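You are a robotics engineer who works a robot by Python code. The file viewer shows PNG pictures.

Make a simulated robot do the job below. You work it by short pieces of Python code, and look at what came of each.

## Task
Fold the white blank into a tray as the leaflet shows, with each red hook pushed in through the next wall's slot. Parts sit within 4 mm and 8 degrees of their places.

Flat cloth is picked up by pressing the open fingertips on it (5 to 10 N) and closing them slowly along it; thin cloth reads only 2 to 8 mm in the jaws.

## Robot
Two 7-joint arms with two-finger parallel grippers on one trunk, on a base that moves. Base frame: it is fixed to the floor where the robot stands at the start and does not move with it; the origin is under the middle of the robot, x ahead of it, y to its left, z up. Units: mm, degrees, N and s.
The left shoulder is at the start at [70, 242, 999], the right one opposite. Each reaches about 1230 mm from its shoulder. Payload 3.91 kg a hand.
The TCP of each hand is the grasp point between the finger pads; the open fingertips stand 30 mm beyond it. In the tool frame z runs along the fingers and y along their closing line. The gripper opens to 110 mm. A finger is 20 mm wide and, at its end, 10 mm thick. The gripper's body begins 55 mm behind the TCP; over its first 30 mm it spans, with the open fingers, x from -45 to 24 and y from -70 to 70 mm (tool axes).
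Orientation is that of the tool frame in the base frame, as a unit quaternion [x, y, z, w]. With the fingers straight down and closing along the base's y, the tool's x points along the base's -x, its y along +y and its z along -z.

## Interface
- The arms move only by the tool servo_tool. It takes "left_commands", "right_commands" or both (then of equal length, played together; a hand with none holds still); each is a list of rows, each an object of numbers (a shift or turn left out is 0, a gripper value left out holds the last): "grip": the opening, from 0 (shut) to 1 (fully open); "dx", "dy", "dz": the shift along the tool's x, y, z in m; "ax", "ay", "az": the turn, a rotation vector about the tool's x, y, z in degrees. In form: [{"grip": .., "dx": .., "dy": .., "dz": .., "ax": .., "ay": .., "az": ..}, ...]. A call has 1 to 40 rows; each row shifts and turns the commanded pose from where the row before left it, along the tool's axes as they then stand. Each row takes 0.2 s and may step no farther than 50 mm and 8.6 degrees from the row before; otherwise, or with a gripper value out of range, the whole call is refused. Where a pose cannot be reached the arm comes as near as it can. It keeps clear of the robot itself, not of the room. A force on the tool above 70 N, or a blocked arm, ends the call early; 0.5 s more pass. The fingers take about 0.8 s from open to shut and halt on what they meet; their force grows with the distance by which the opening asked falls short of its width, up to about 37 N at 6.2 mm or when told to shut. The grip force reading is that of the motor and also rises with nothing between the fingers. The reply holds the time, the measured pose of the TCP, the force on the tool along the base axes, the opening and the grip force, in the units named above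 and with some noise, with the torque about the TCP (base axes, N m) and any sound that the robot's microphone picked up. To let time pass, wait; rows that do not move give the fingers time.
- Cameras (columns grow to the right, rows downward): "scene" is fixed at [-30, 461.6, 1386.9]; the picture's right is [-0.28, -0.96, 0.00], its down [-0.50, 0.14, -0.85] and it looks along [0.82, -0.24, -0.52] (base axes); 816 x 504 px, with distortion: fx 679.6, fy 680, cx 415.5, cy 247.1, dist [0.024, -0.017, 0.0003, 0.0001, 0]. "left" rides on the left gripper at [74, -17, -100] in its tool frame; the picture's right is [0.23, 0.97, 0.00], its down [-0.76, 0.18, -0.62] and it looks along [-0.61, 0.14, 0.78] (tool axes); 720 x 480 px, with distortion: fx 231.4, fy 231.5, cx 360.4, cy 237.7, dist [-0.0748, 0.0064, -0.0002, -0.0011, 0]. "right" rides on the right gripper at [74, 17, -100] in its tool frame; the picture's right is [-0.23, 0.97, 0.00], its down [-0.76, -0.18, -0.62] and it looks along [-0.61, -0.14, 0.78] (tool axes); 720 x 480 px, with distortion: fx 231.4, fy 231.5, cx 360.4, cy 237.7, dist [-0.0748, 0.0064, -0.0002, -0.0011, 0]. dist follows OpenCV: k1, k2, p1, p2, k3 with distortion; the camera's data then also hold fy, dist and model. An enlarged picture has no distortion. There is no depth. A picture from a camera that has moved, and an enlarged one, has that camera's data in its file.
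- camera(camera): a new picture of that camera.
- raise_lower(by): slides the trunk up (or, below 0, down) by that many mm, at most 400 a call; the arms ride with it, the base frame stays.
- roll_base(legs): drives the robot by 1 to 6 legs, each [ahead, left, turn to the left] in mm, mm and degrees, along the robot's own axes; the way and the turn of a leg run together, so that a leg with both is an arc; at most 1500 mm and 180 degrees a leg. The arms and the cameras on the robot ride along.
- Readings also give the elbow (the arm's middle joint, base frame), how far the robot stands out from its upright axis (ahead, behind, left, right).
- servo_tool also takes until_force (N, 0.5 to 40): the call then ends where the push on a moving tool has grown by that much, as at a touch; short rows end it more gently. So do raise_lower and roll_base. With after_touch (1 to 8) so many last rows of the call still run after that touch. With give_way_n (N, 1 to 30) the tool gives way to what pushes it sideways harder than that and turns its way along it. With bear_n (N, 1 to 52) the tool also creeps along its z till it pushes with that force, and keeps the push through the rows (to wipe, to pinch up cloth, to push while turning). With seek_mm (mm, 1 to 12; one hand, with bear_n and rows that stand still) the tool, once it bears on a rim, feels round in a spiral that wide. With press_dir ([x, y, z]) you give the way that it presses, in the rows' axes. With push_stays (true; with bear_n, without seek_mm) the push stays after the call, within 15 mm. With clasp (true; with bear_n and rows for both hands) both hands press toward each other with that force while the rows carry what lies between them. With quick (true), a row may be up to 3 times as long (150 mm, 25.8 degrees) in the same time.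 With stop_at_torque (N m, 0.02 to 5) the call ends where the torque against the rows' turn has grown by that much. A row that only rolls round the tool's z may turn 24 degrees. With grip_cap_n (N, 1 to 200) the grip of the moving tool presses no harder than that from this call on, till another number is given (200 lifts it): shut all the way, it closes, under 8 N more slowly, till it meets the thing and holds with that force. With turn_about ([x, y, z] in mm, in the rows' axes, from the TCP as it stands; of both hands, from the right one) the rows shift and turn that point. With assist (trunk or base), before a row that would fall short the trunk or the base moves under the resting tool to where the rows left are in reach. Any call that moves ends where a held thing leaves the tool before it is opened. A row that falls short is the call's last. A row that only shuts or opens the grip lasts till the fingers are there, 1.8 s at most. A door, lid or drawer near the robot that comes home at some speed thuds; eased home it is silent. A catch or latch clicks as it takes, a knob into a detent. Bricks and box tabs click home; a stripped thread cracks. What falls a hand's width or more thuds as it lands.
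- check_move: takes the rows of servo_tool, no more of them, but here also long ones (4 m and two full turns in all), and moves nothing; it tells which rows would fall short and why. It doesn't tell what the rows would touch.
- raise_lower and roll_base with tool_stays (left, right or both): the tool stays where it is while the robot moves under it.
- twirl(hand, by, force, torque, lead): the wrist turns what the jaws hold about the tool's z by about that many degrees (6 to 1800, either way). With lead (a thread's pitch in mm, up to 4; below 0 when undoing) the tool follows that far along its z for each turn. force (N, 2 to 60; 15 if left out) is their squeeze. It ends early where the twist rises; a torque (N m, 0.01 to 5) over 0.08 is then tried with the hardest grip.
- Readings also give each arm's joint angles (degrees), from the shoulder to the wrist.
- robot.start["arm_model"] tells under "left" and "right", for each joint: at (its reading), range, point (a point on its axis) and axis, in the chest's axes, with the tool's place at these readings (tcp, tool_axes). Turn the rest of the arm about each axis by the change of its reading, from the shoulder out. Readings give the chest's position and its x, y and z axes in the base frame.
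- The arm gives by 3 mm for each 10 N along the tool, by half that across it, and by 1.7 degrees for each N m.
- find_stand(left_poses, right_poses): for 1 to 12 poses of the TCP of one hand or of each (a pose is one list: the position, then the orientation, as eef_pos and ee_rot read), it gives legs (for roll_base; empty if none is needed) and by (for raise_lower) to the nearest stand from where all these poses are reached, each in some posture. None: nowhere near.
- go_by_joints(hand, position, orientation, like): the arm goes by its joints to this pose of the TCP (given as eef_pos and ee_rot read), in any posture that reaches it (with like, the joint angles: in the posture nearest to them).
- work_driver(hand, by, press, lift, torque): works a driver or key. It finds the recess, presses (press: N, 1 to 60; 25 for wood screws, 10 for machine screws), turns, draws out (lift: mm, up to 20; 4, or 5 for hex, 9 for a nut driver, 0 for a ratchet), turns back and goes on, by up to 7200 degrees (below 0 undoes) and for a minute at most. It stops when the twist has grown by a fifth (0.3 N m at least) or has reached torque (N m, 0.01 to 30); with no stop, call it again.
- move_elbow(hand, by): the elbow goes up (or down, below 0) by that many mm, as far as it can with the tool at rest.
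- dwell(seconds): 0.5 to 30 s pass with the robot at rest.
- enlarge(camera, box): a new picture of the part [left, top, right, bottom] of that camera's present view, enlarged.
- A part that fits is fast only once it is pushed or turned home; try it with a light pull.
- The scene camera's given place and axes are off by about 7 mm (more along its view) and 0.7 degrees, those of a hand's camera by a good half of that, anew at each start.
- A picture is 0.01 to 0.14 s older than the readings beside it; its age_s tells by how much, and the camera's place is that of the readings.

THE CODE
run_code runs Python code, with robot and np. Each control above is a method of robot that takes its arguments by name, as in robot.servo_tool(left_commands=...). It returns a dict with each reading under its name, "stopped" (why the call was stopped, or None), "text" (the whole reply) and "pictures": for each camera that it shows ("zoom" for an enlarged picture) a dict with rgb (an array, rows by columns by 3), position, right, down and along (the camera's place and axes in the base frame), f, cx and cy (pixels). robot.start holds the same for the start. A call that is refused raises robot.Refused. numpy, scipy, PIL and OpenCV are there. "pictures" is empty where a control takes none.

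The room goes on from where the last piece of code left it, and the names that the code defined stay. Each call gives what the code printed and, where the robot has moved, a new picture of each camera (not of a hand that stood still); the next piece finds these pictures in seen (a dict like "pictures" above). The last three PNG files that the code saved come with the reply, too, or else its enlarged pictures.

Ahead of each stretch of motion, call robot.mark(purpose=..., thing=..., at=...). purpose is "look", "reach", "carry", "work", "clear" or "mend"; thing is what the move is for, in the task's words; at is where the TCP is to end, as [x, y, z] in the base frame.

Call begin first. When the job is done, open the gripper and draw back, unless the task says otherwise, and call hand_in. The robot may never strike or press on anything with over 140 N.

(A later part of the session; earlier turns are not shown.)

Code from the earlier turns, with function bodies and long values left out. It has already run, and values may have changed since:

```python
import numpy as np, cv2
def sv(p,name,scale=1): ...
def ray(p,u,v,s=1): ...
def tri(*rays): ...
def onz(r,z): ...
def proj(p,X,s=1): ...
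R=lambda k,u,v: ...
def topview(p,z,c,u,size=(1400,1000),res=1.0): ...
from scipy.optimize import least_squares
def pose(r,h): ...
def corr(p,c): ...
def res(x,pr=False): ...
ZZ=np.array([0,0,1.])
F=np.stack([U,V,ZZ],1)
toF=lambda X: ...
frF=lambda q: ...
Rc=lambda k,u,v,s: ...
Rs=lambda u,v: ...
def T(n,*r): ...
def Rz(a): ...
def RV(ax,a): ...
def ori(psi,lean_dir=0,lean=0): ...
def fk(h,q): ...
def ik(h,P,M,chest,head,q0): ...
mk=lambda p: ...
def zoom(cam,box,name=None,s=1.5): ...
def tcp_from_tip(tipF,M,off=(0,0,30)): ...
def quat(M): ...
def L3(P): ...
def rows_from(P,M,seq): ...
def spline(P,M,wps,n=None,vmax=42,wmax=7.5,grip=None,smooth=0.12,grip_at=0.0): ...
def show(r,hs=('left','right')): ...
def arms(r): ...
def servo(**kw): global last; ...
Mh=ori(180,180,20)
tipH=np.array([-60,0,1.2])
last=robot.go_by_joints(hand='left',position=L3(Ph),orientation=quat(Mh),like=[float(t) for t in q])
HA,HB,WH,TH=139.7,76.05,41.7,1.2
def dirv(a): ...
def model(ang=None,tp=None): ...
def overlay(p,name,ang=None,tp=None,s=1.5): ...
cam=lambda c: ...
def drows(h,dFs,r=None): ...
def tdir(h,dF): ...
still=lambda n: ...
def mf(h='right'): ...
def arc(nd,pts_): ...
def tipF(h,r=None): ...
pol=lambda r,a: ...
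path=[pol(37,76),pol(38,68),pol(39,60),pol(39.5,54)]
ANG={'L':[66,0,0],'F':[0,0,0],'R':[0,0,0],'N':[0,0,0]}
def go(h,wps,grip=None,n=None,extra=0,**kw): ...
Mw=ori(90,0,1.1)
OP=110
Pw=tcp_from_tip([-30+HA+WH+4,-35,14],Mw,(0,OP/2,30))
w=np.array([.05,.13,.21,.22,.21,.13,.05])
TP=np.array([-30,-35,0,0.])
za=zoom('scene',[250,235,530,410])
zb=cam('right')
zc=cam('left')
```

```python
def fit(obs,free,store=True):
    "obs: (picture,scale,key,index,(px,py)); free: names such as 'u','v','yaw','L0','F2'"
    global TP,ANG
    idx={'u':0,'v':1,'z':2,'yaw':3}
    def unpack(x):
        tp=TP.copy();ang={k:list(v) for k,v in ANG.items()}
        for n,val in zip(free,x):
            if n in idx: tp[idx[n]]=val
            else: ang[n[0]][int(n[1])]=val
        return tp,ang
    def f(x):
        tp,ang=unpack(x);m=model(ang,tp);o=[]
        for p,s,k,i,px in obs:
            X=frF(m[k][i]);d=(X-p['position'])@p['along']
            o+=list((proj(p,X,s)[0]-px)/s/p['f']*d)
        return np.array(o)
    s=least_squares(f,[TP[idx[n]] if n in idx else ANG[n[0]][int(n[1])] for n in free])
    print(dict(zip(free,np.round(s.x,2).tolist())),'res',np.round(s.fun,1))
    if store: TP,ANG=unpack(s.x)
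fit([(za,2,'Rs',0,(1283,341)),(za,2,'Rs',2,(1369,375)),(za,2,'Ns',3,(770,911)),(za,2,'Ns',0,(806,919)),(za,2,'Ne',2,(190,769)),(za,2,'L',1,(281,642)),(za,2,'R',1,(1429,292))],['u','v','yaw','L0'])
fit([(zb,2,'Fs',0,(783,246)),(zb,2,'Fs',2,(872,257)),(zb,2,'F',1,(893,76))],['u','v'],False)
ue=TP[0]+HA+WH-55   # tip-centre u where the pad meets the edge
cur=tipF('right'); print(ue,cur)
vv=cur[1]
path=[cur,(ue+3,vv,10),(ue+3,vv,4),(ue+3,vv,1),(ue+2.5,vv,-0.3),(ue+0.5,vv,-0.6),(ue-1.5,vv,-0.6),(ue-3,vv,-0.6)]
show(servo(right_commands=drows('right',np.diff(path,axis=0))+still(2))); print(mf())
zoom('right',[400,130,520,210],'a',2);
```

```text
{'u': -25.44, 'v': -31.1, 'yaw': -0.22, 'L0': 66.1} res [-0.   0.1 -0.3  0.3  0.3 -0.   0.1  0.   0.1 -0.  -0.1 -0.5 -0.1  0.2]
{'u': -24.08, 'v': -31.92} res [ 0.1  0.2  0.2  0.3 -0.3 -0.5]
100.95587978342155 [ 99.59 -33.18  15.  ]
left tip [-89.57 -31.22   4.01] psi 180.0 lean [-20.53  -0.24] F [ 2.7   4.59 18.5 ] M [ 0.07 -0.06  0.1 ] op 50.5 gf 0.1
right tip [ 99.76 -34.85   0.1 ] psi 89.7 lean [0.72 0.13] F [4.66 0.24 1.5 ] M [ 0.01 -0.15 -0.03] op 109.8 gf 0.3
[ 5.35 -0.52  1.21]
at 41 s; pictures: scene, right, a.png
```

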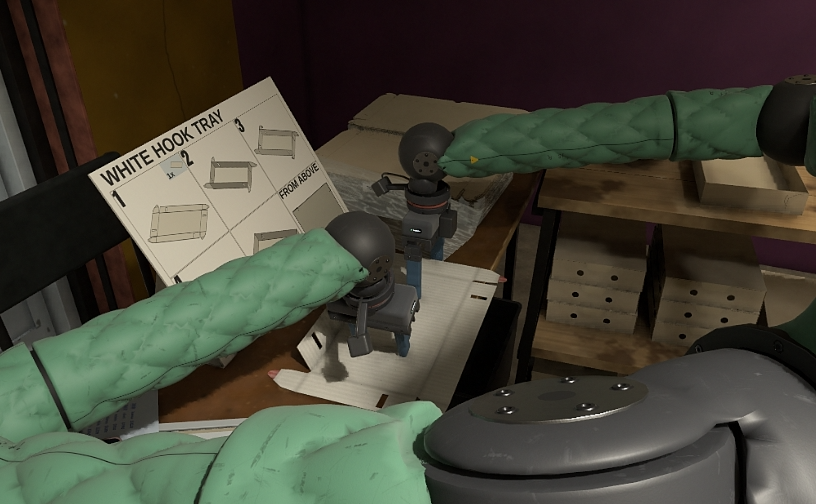

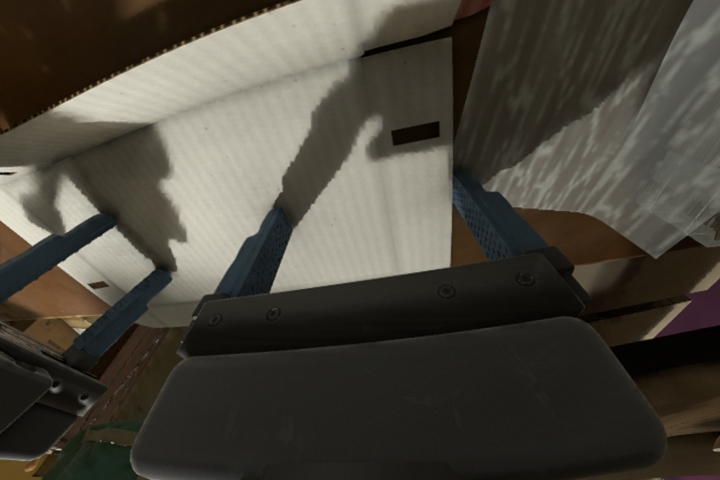

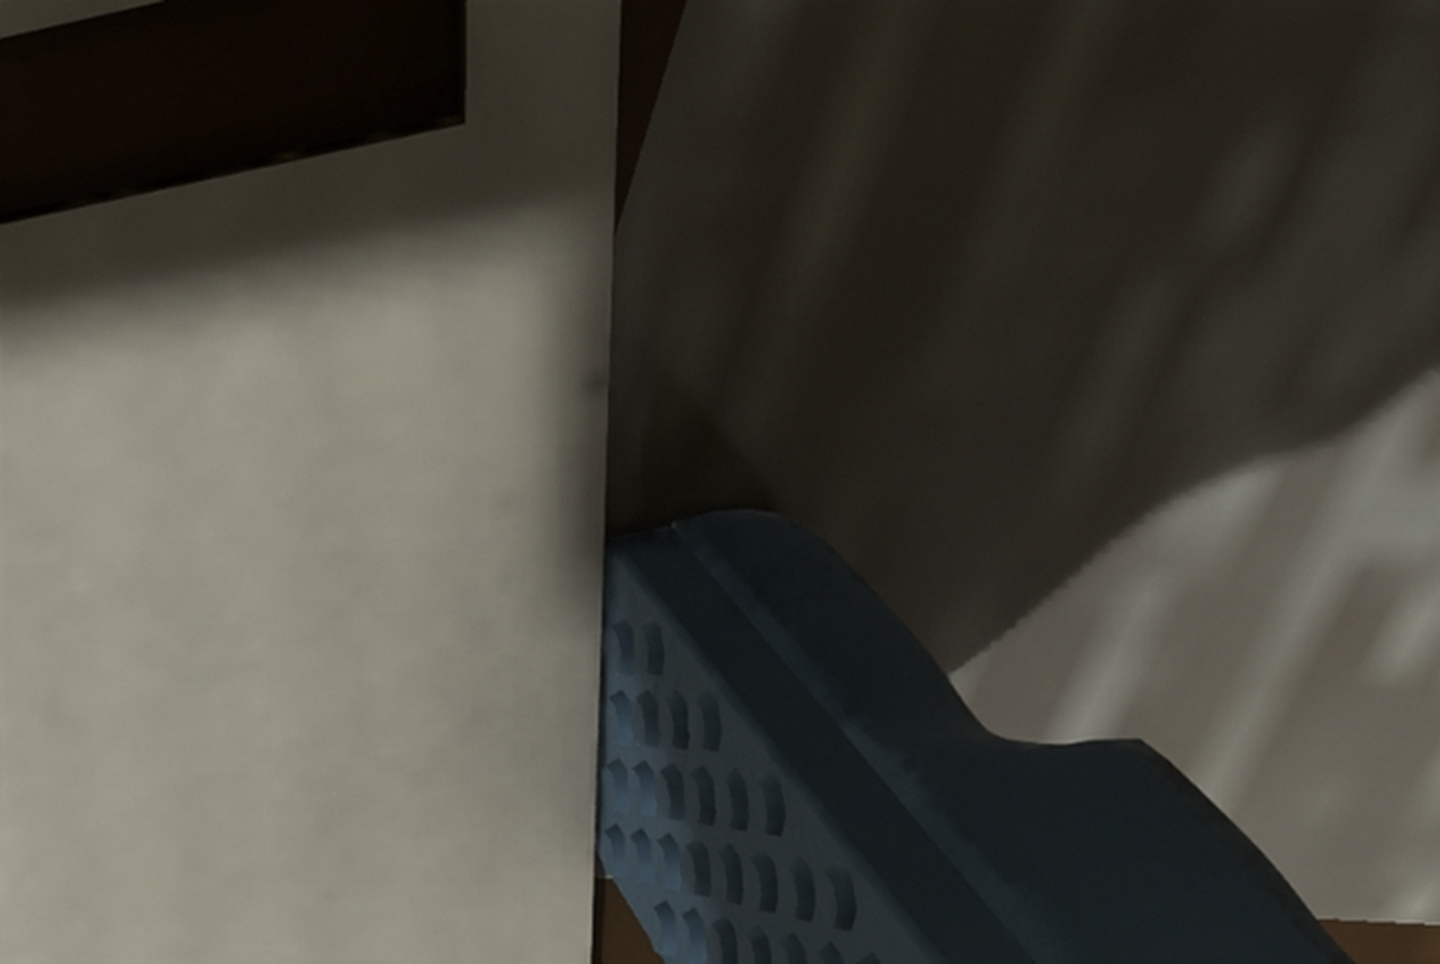

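```python
def wallpath(nd,pp):
    n=dirv(nd);return [r*(np.cos(np.radians(a))*n+np.sin(np.radians(a))*ZZ) for r,a in pp]
robot.mark(purpose='work',thing='fold up the far wall of the white blank',at=L3(frF([48,-34,64])))
n=dirv(0)
path=[39*n-0.6*ZZ,38.7*n-3*ZZ,38.4*n-3*ZZ]+wallpath(0,[(38,2),(37.6,11),(37.5,21),(37.6,32),(37.6,44)])
show(servo(right_commands=drows('right',np.diff(path,axis=0))))
zoom('right',[340,90,520,230],'a',2);
```

```text
left tip [-89.52 -32.22   4.36] psi 180.1 lean [-20.3   -0.18] F [ 0.1   3.08 18.5 ] M [-0.   -0.05  0.1 ] op 50.5 gf 0.2
right tip [ 87.3 -34.7  27.4] psi 89.7 lean [0.36 0.19] F [ 3.88 -0.4   2.  ] M [-0.04 -0.25 -0.02] op 109.8 gf 0.3
at 43 s; pictures: scene, right, a.png
```

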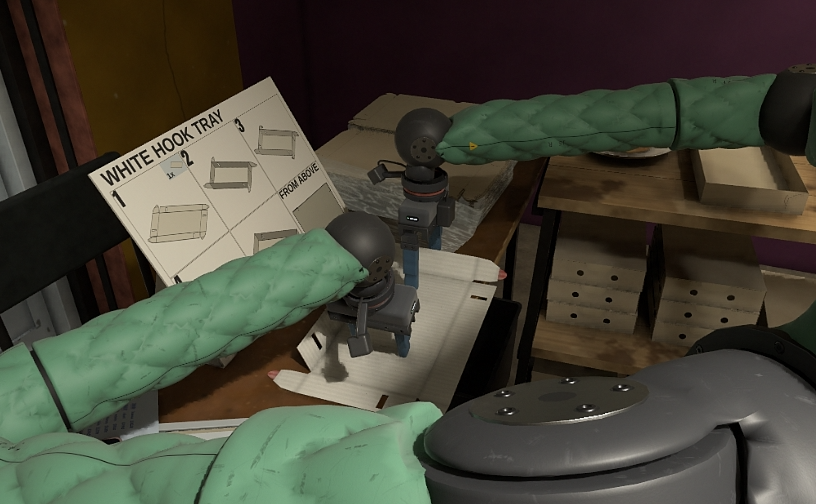

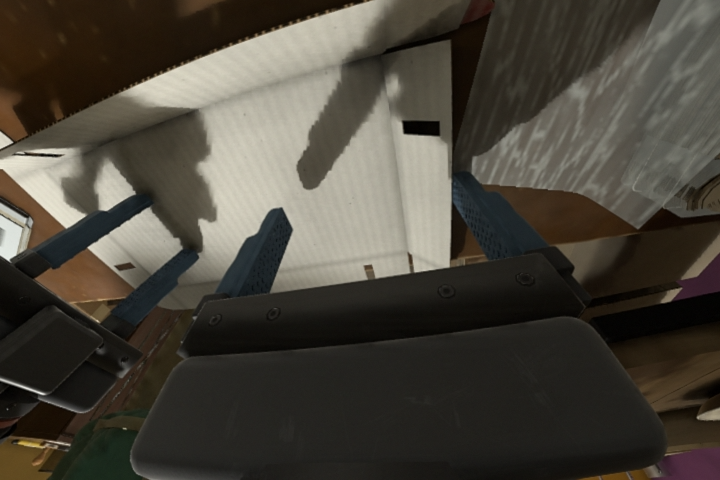

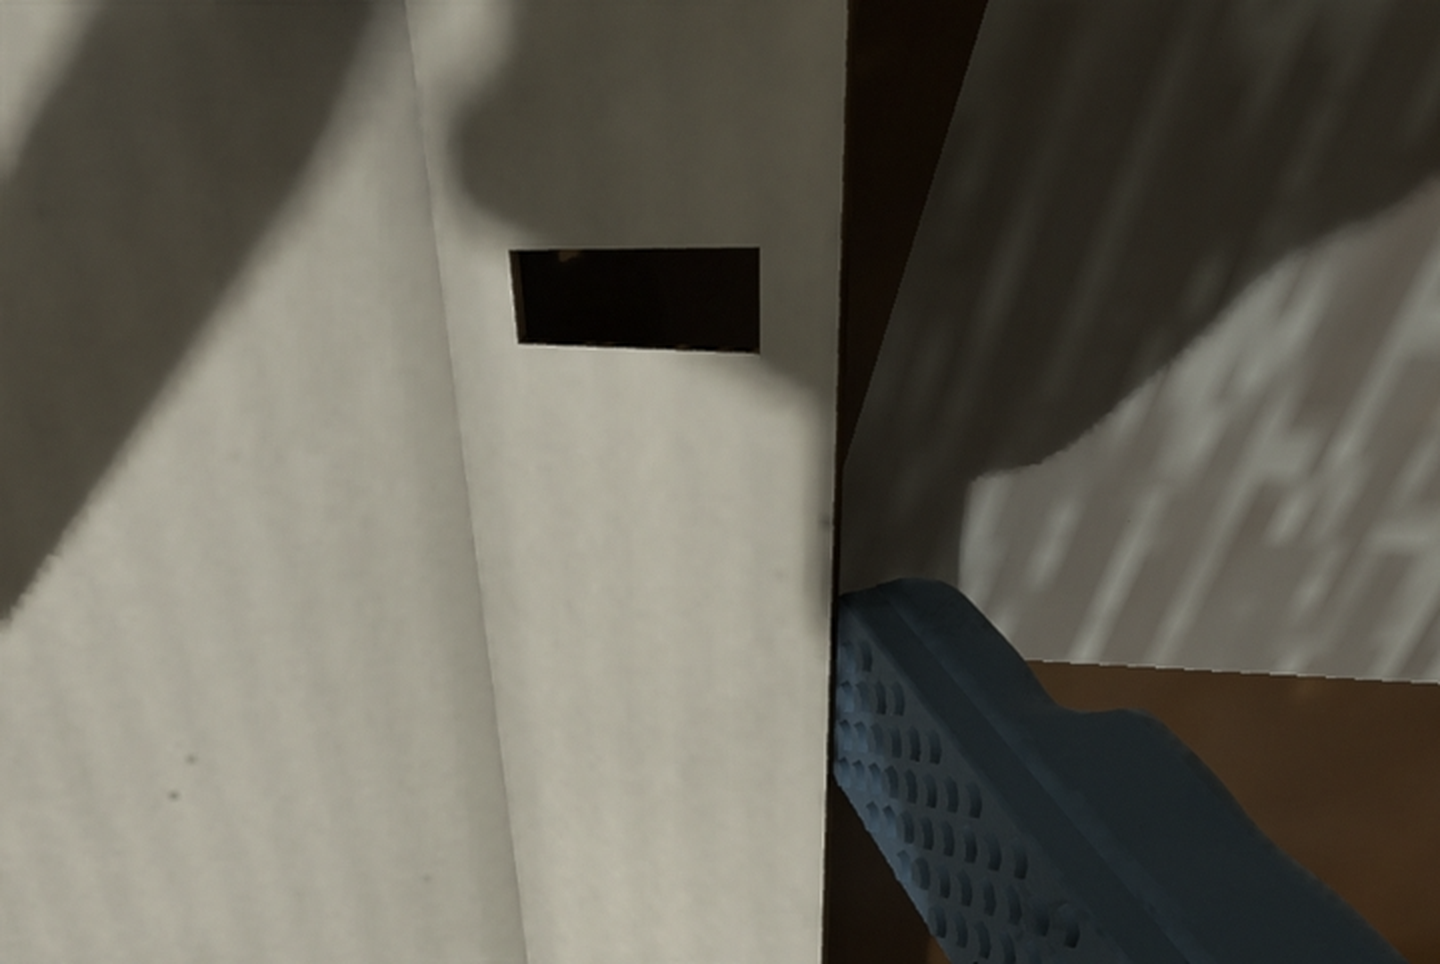

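```python
path=wallpath(0,[(37.6,44)])+[p-1.5*n+0.8*ZZ for p in wallpath(0,[(37,54),(36,68),(35,85),(35,101),(35,112),(35,112),(37,99),(40,84)])]
rr=drows('right',np.diff(path,axis=0))
P,M=pose(last,'right'); P=P+F@(path[-1]-path[0])
Mw=ori(180,270,20); OP=50; TP[:2]=[-26.5,-31.7]
creaseR=np.array([45,TP[1]-HB-0.3,0]); nR=dirv(270)
Pw=tcp_from_tip(creaseR+46*nR+10*ZZ,Mw,(0,-OP/2,30))
show(servo(right_commands=rr),['right'])
robot.mark(purpose='reach',thing='white blank, front wall edge',at=L3(Pw-[0,0,16]))
P,M=pose(last,'right')
show(go('right',[(P+F@[4,0,24],ori(97)),(Pw+F@[0,5,40],ori(170,270,16)),(Pw,Mw)],grip=OP,grip_at=0.2,wmax=8,smooth=0.08)); arms(last)
ANG['F'][0]=66
za=zoom('scene',[250,235,530,410]); overlay(za,'a',ANG,s=2)
zb=cam('right'); overlay(zb,'b',ANG,s=2)
```

```text
right tip [ 61.76 -34.17  41.91] psi 89.9 lean [1.03 0.23] F [-0.28  0.05  0.  ] M [0.02 0.   0.  ] op 109.8 gf 0.1
left tip [-89.37 -32.41   4.35] psi 180.0 lean [-20.22  -0.02] F [-2.44  0.41 18.5 ] M [-0.03  0.04  0.06] op 50.5 gf 0.1
right tip [  45.86 -129.78   16.91] psi 180.2 lean [ -0.11 -20.03] F [-0.    0.72  0.1 ] M [0.03 0.01 0.  ] op 50.3 gf 0.1
left [58.0, 58.2, -71.1, 127.1, 60.4, -75.6, 32.9] elbow [-614.  195.  206.]
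right [85.2, 32.0, -99.1, 111.9, -108.0, 62.6, -62.3] elbow [ 212. -671.  313.]
chest [63.3, 100.4, 1120.2]
at 48 s; pictures: scene, right, a.png, b.png
```

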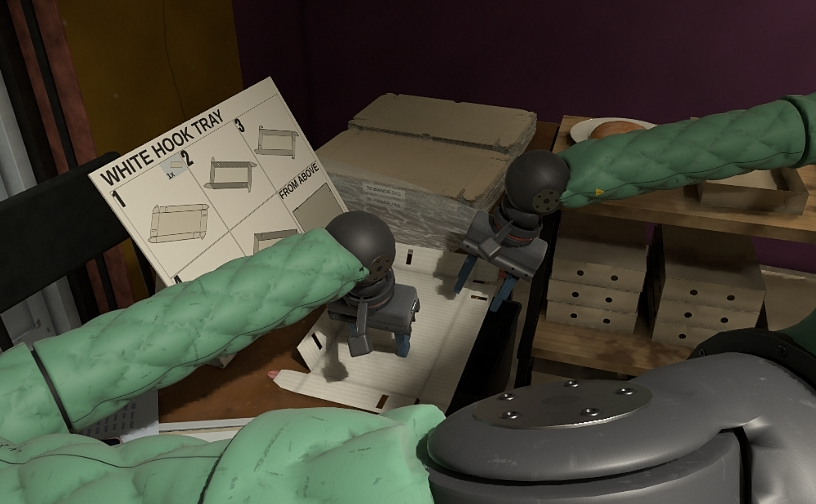

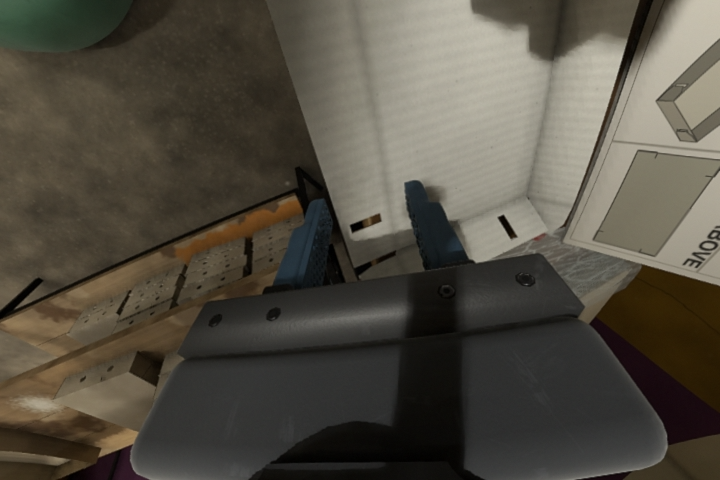

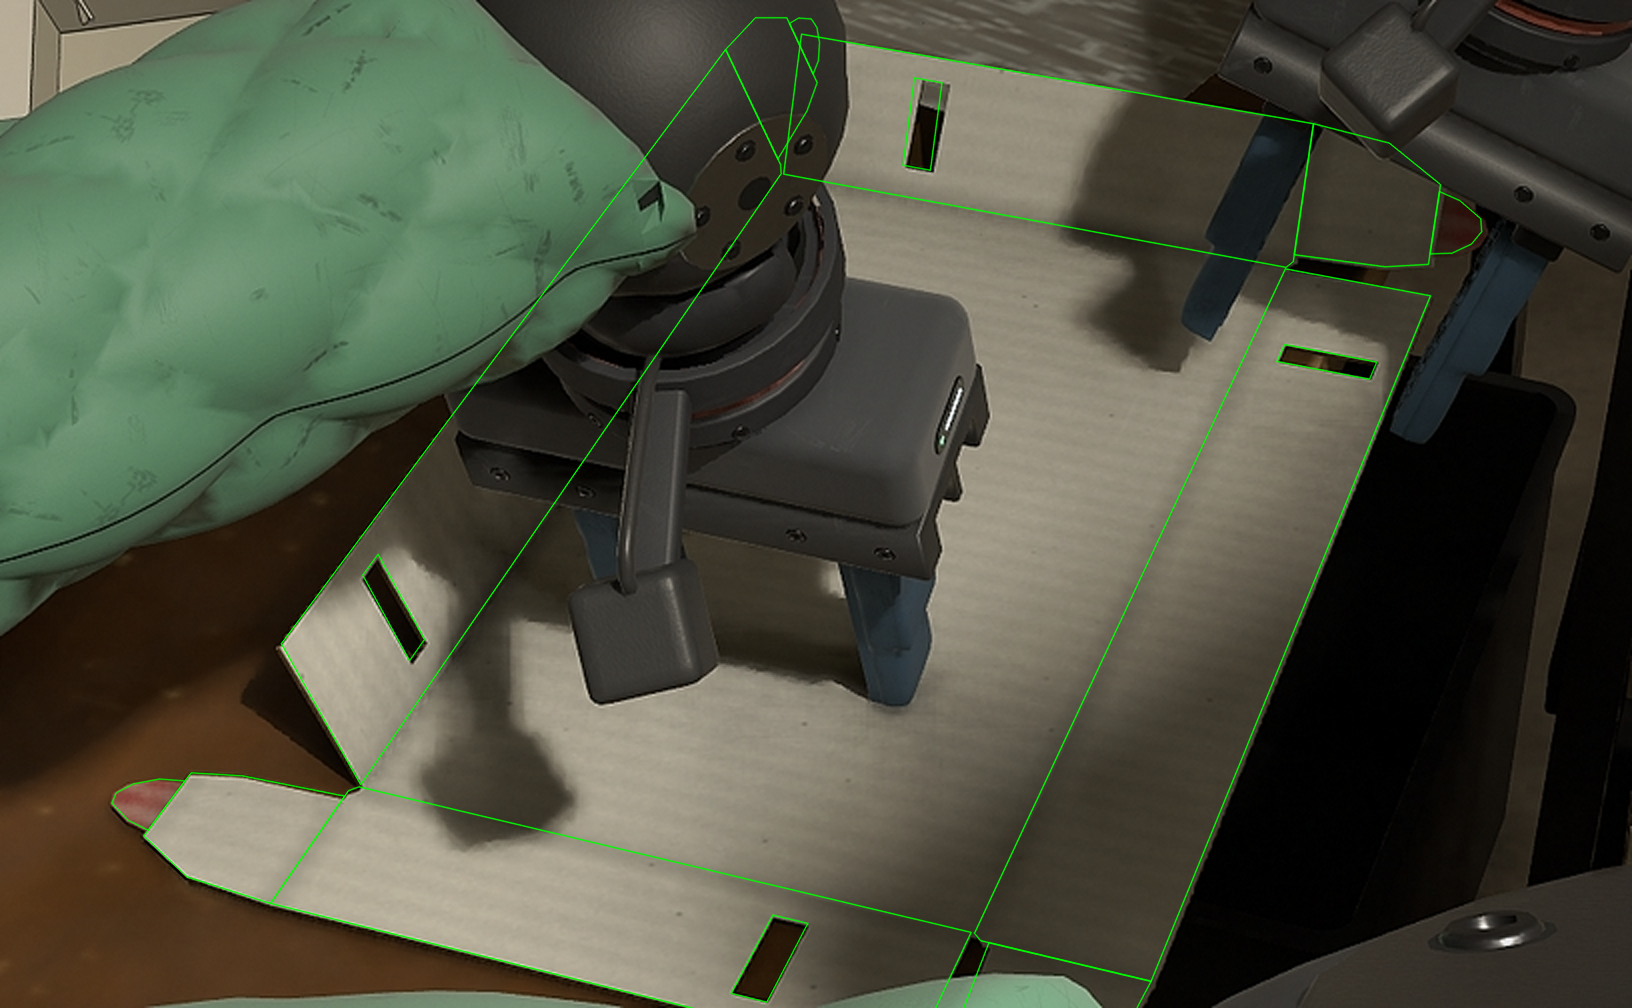

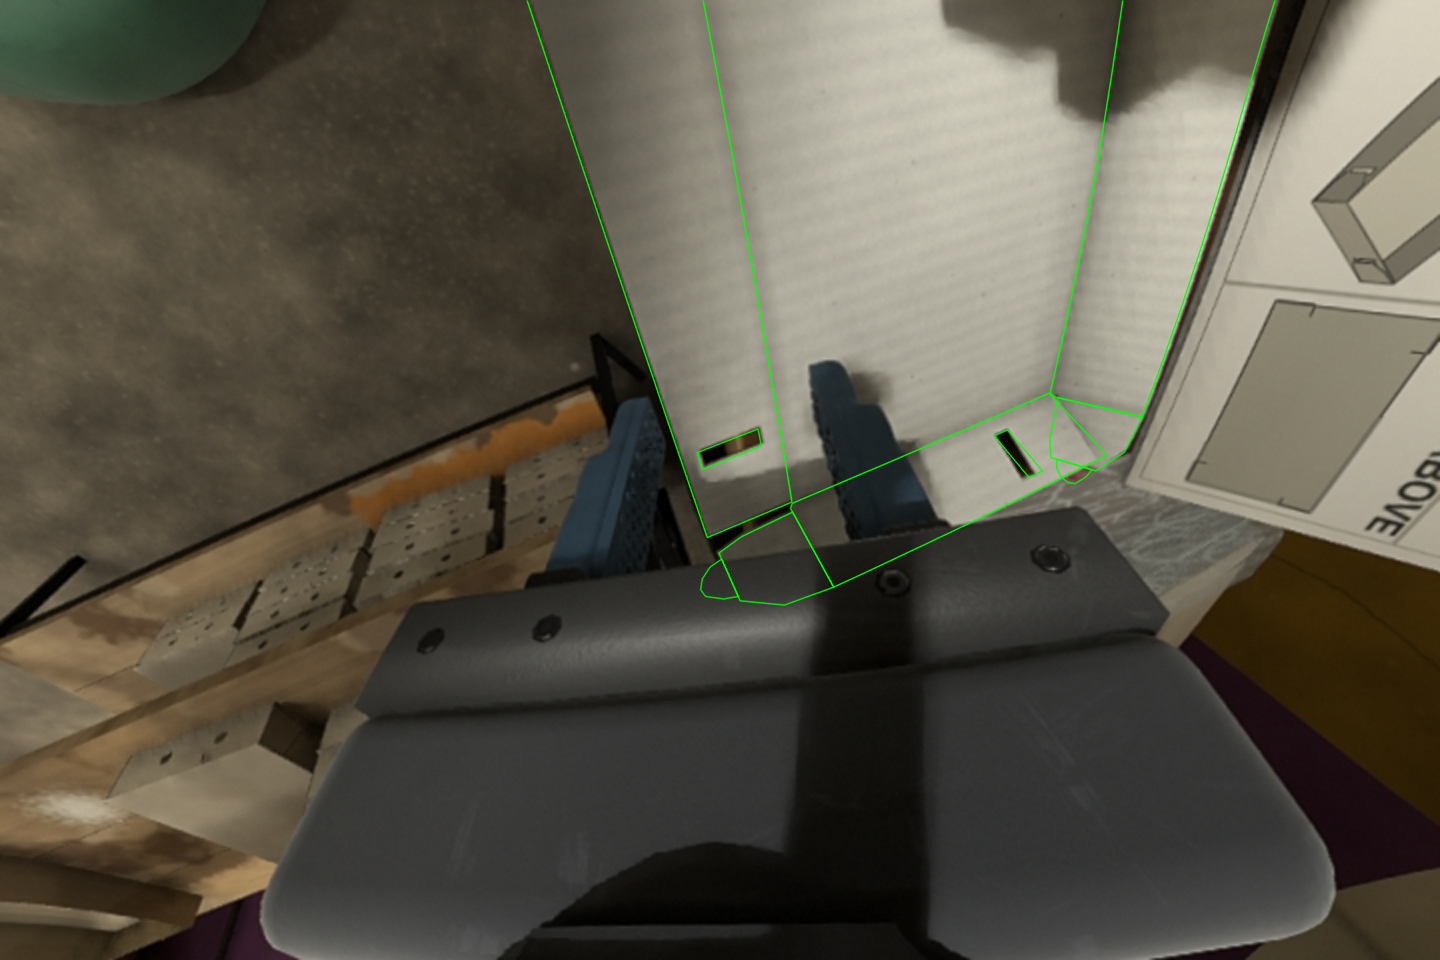

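```python
def ptF(h,off):
    P,M=pose(last,h); return toF(P+M@np.array(off,float))
robot.mark(purpose='work',thing='fold up the front wall of the white blank',at=L3(frF([45,-82,68])))
cur=ptF('right',(0,-25,30))-creaseR; cur[0]=0
o=-(2.4*nR+6.0*ZZ)
path=[cur,45*nR+3*ZZ,44*nR+o]+[p+o for p in wallpath(270,[(40.5,1),(39.3,8),(39,20),(39,33),(39,46)])]+[p+0.8*ZZ for p in wallpath(270,[(33,58),(34,78),(34,97),(34,111),(34,113),(36,100),(40,85)])]
show(servo(right_commands=drows('right',np.diff(path,axis=0))))
ANG['R'][0]=86
za=zoom('scene',[250,235,530,410]); overlay(za,'a',ANG,s=2)
```

```text
left tip [-90.76 -32.79   2.64] psi 180.2 lean [-20.2   -0.17] F [-0.84  2.33 17.5 ] M [ 0.05 -0.04  0.19] op 50.3 gf 0.0
right tip [ 45.47 -88.97  48.38] psi 180.1 lean [  0.16 -19.83] F [-0.14 -0.69 -0.6 ] M [-0.04 -0.   -0.03] op 50.6 gf 0.3
at 52 s; pictures: scene, right, a.png
```

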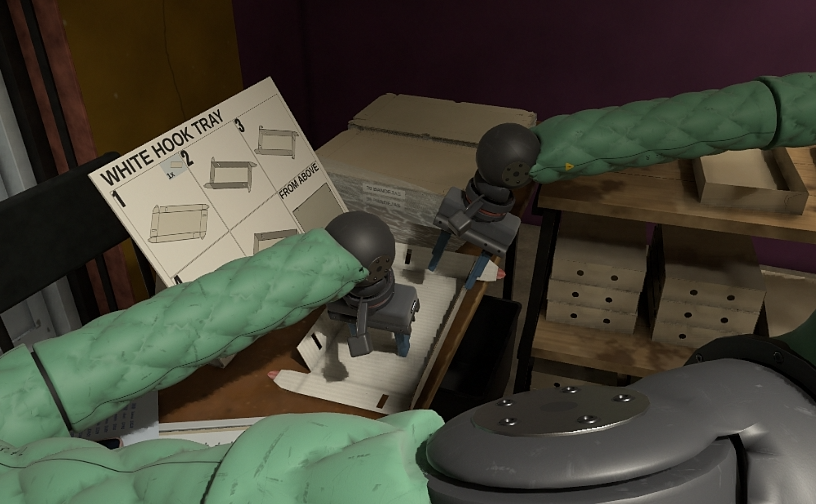

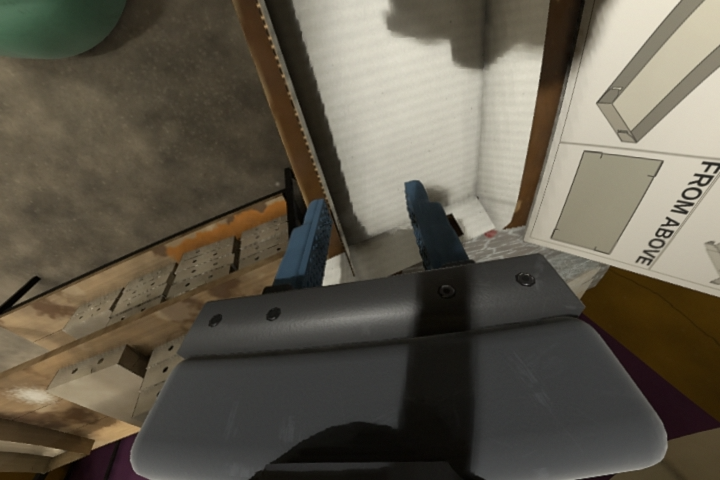

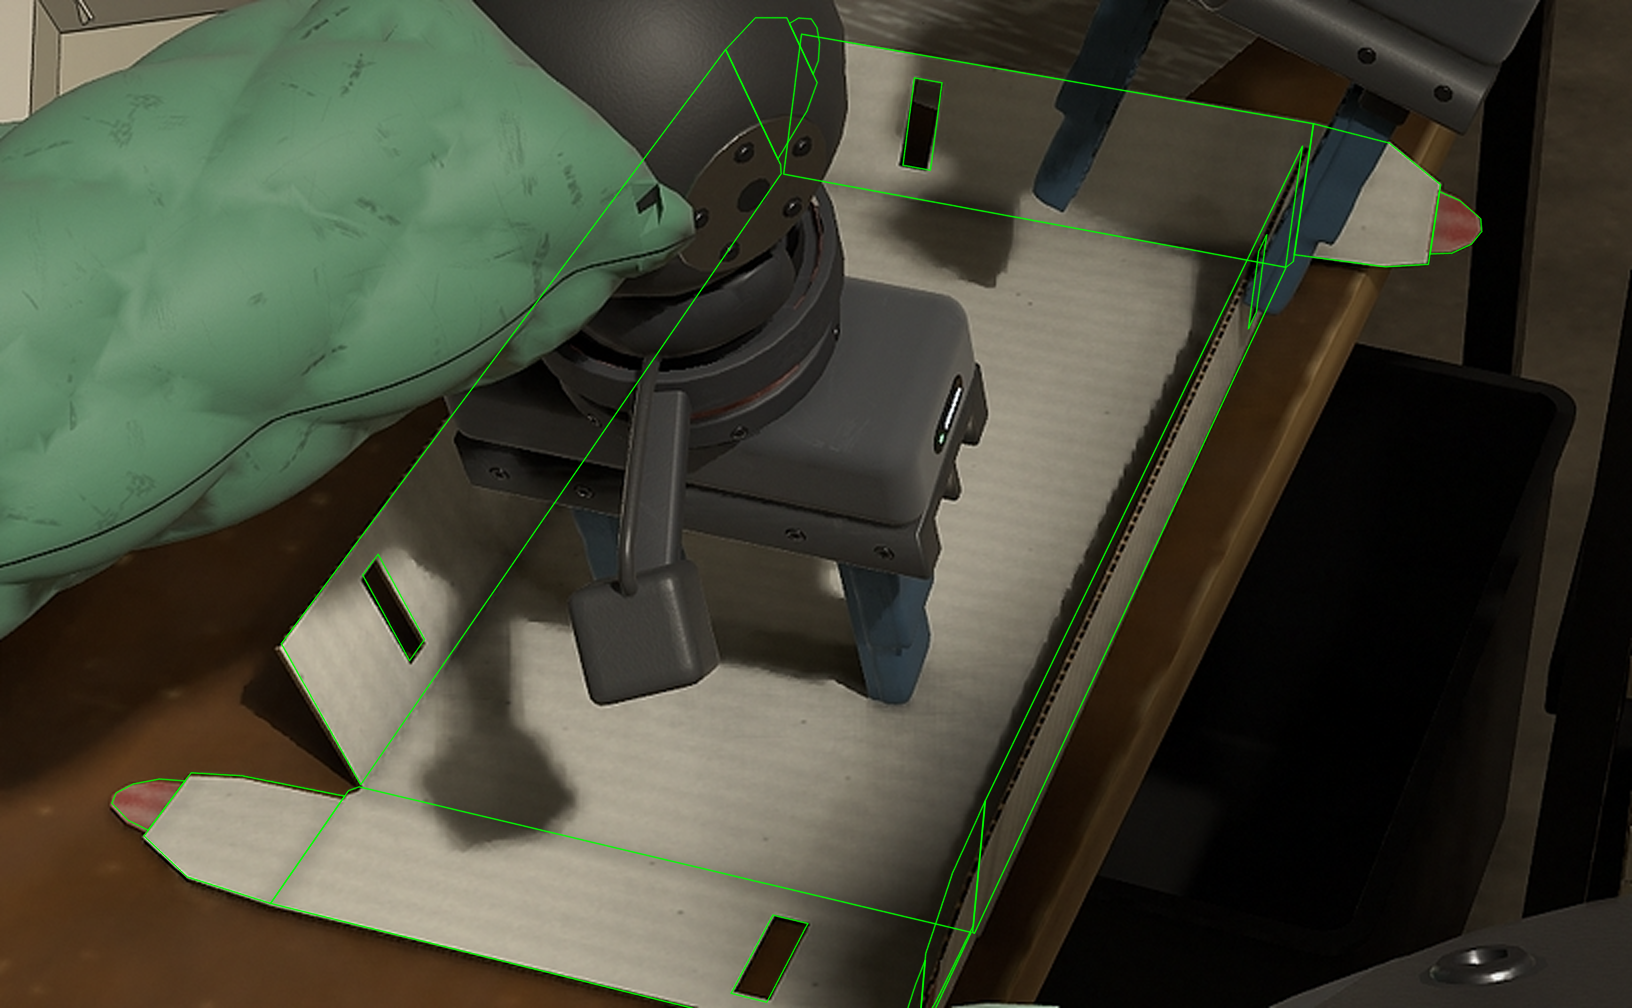

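```python
def go2(wl,wr,gl=None,gr=None,gl_at=0.,gr_at=0.,**kw):
    n=max(len(spline(*pose(last,'left'),wl,**kw)),len(spline(*pose(last,'right'),wr,**kw)))
    rl=rows_from(*pose(last,'left'),spline(*pose(last,'left'),wl,n=n,grip=gl,grip_at=gl_at,**kw))
    rr=rows_from(*pose(last,'right'),spline(*pose(last,'right'),wr,n=n,grip=gr,grip_at=gr_at,**kw))
    t=robot.check_move(left_commands=rl,right_commands=rr)['text']
    if 'every row is in reach' not in t: print(t); raise Exception('reach')
    return servo(left_commands=rl,right_commands=rr)
def wp(tip,psi,ld=0,ln=0,off=(0,0,30)):
    M=ori(psi,ld,ln); return tcp_from_tip(tip,M,off),M
ANG['R'][0]=66; ANG['F'][0]=63
wl=[wp((-105,-32,18),192,180,17),wp((TP[0]-HA-WH-4,-32,14),270,180,1.1,(0,55,30))]
wr=[wp((46,-94,68),180,270,16),wp((52,-50,58),180,310,7),wp((56,-32,10),180,0,15)]
robot.mark(purpose='reach',thing='white blank, near wall edge',at=L3(wl[-1][0]-[0,0,14]))
show(go2(wl,wr,gl=110,gl_at=0.55,wmax=8,smooth=0.08))
robot.mark(purpose='work',thing='hold the white blank down',at=L3(wr[-1][0]-[0,0,6]))
show(servo(right_commands=drows('right',[(0,0,-3),(0,0,-2)])+still(3),bear_n=20,press_dir=tdir('right',(0,0,-1)),push_stays=True)); arms(last)
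za=zoom('scene',[250,235,530,410]); overlay(za,'a',ANG,s=2)
zb=cam('left'); overlay(zb,'b',ANG,s=2)
```

```text
left tip [-156.33  -31.75    9.01] psi 269.4 lean [-1.08 -0.07] F [ 0.22  0.39 -0.1 ] M [-0.01 -0.02  0.04] op 109.8 gf 0.0
right tip [ 57.14 -31.44  11.53] psi 179.9 lean [15.04 -0.48] F [ 0.33 -0.5  -0.7 ] M [-0.03 -0.03  0.06] op 50.4 gf 0.1
left tip [-155.52  -32.78    8.81] psi 269.4 lean [-1.08 -0.07] F [ 0.31 -0.28 -0.2 ] M [0.   0.01 0.  ] op 109.8 gf 0.1
right tip [ 57.67 -31.61   4.14] psi 179.9 lean [15.16 -0.08] F [-3.98 -3.76 21.8 ] M [-0.24  0.14  0.01] op 50.8 gf 1.1
left [53.0, 56.1, -62.7, 127.0, 70.5, -97.1, 120.1] elbow [-610.  186.  177.]
right [83.4, 16.2, -95.6, 83.6, -80.8, 78.7, -80.5] elbow [ 178. -528.  295.]
chest [63.0, 101.1, 1119.2]
at 57 s; pictures: scene, right, left, a.png, b.png
```

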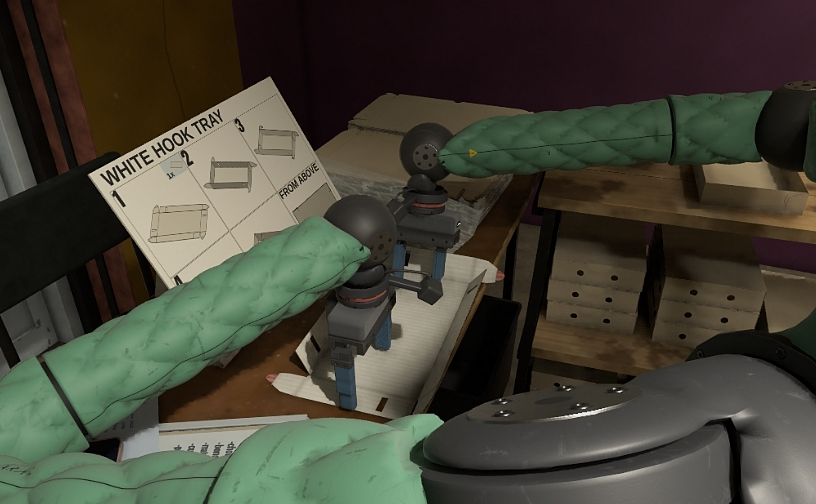

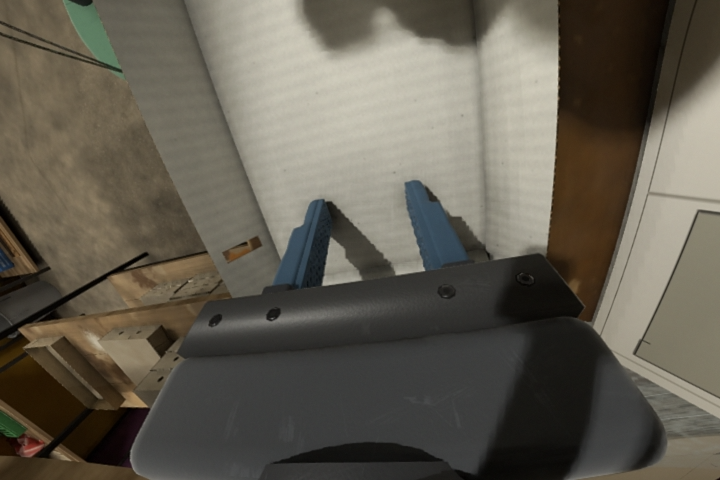

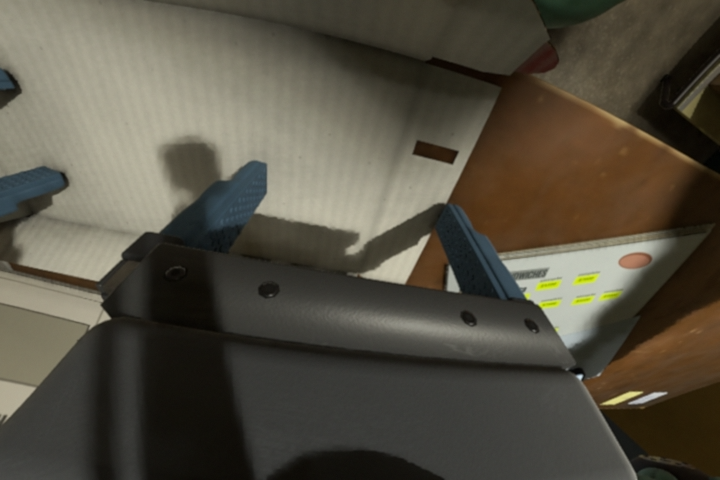

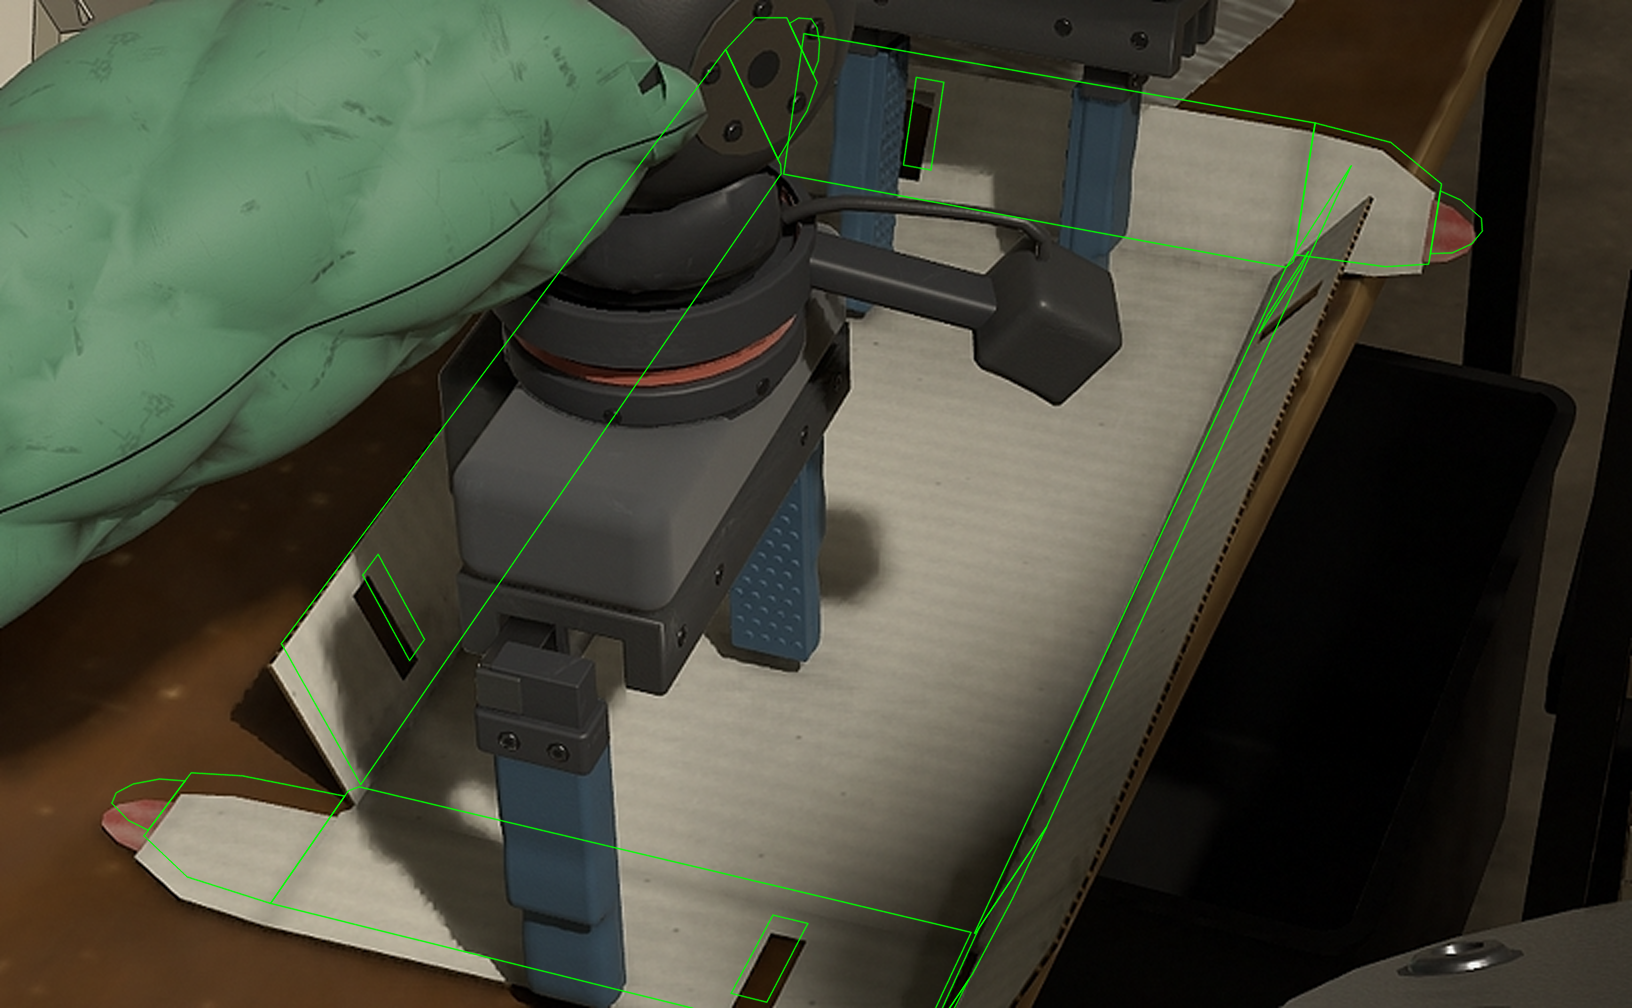

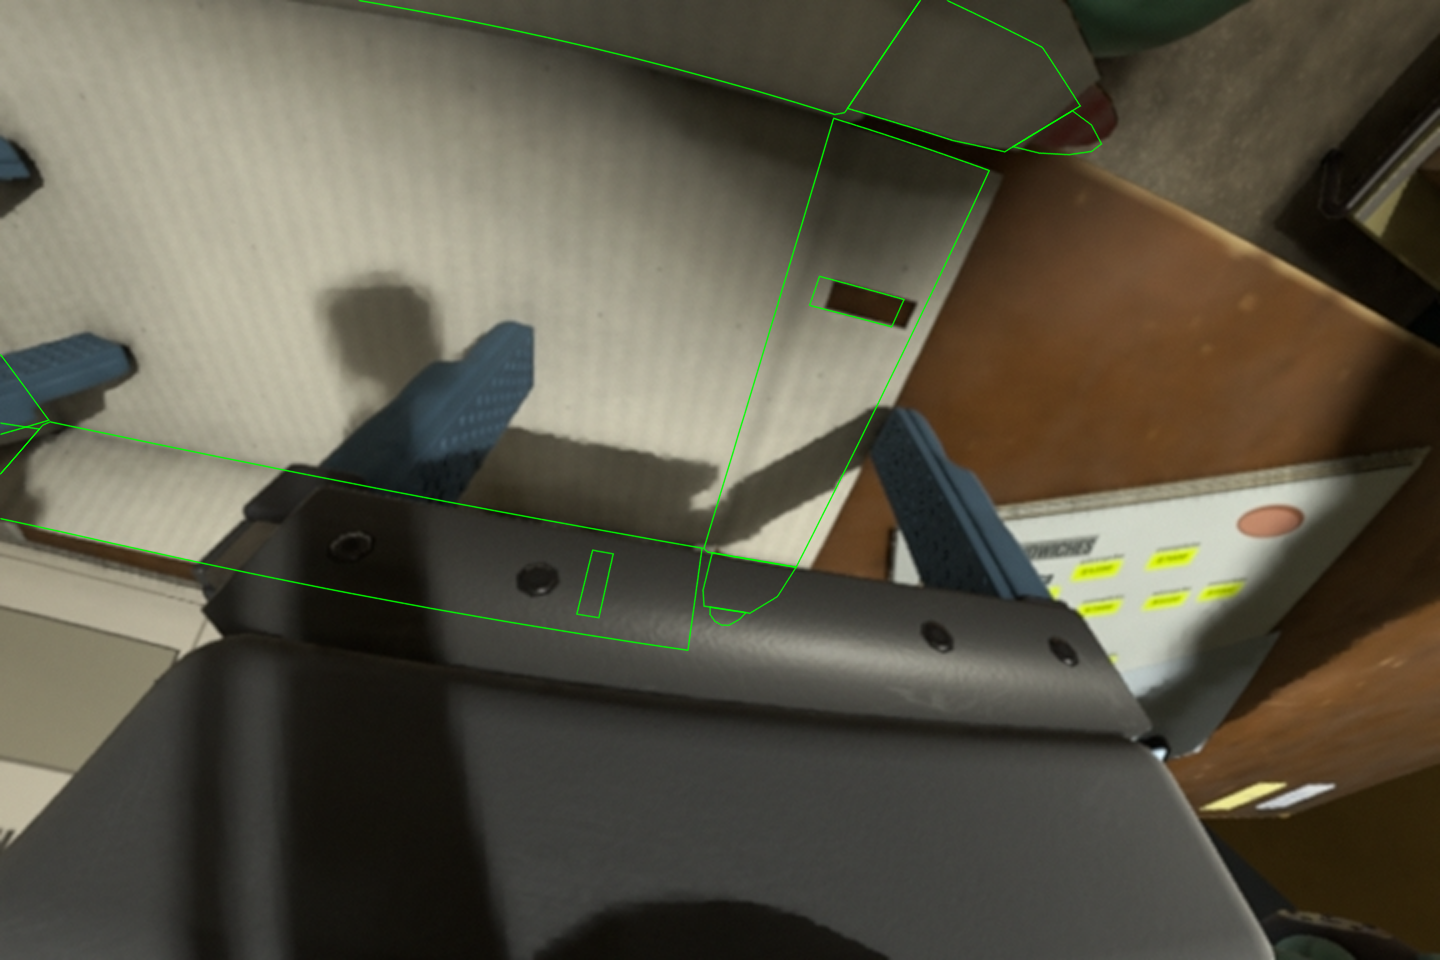

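```python
fit([(za,2,'Ns',3,(771,934)),(za,2,'Ns',0,(806,942)),(za,2,'Ne',2,(181,794)),(za,2,'L',1,(273,667)),(za,2,'R',1,(1369,197)),(za,2,'Fe',3,(1434,194)),(za,2,'Fe',2,(1422,271))],['u','v','yaw','L0','R0','F0'])
fit([(zb,2,'Ns',0,(834,281)),(zb,2,'Ns',2,(906,329)),(zb,2,'N',1,(1003,176))],['u','v'],False)
zc=cam('right'); overlay(zc,'c',ANG,s=2)
```

```text
{'u': -32.95, 'v': -31.77, 'yaw': 0.47, 'L0': 66.03, 'R0': 52.04, 'F0': 46.88} res [-0.1  0.1 -0.   0.2  0.2  0.3 -0.1 -0.5  0.4 -0.5  0.3 -0.2 -0.7  0.4]
{'u': -31.6, 'v': -29.61} res [ 0.1 -0.  -0.1  0.3  0.1 -0.3]
at 57 s; pictures: c.png
```

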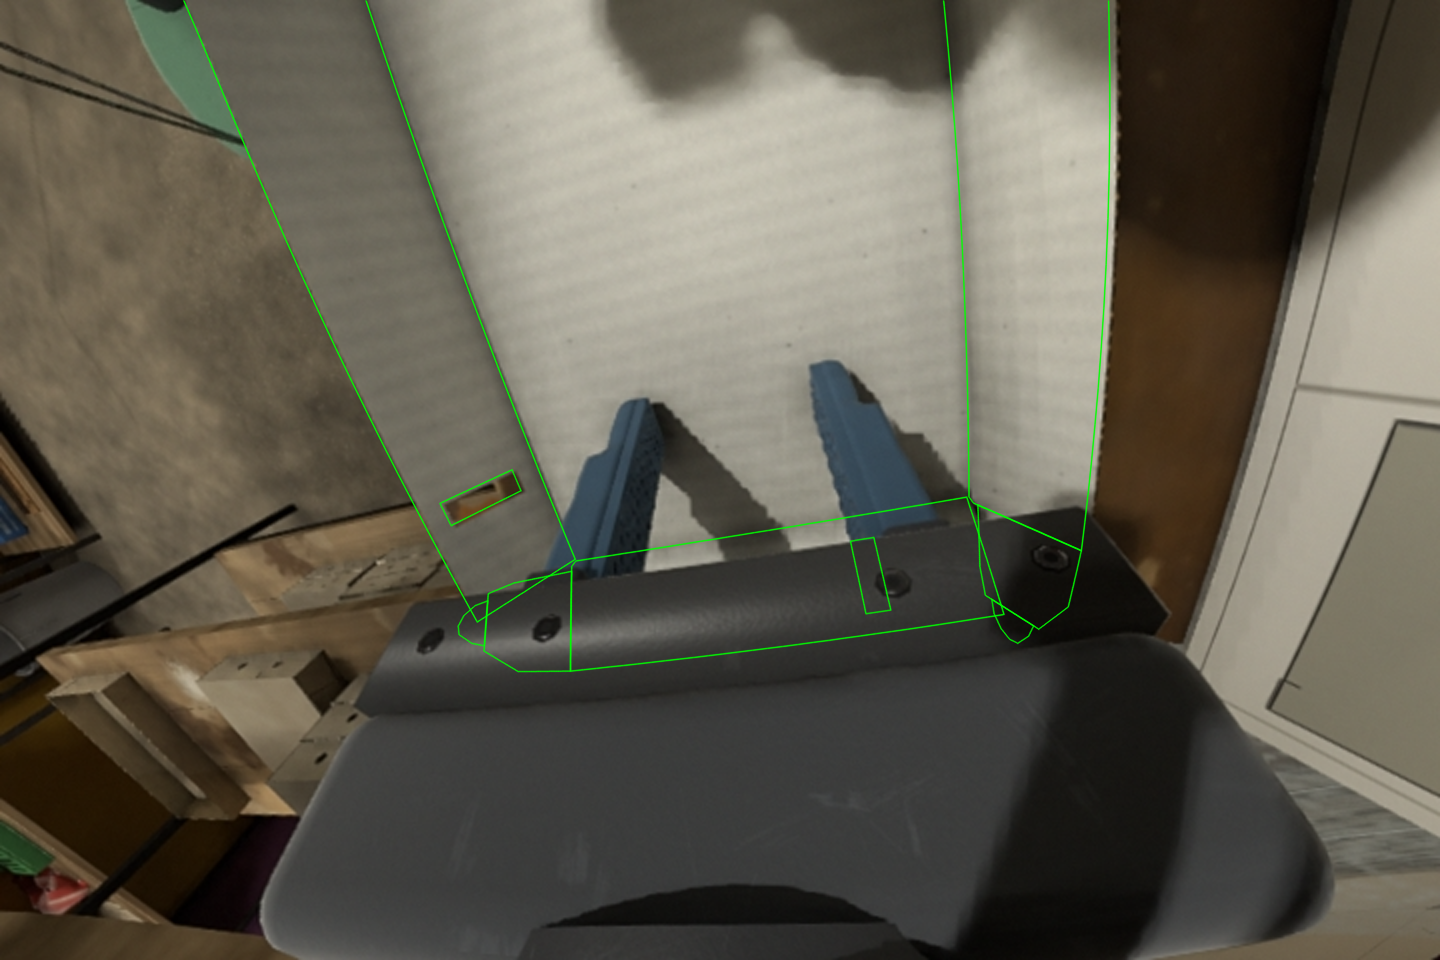

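```python
robot.mark(purpose='reach',thing='white blank, near wall edge',at=L3(frF([-158,-32,30])))
cur=tipF('left'); vv=cur[1]; ue=-158.0
path=[cur,(ue-3,vv,7),(ue-4,vv,3.5),(ue-4,vv,1),(ue-3,vv,-0.3),(ue-0.5,vv,-0.6),(ue+1.5,vv,-0.6),(ue+3,vv,-0.6)]
rl=drows('left',np.diff(path,axis=0)); rl[0]['az']=-1.0
show(servo(left_commands=rl+still(2))); print(mf('left'))
zoom('left',[385,170,505,250],'a',2);
```

```text
left tip [-157.55  -31.27   -0.1 ] psi 270.4 lean [-0.61  0.07] F [-8.16  0.3   2.1 ] M [-0.    0.18  0.01] op 110.3 gf 1.3
right tip [ 57.25 -31.23   3.3 ] psi 179.9 lean [14.83 -0.18] F [ 0.4  -2.02 19.6 ] M [-0.26 -0.06  0.04] op 50.8 gf 1.1
[-9.22 -0.3   2.26]
at 58 s; pictures: scene, left, a.png
```

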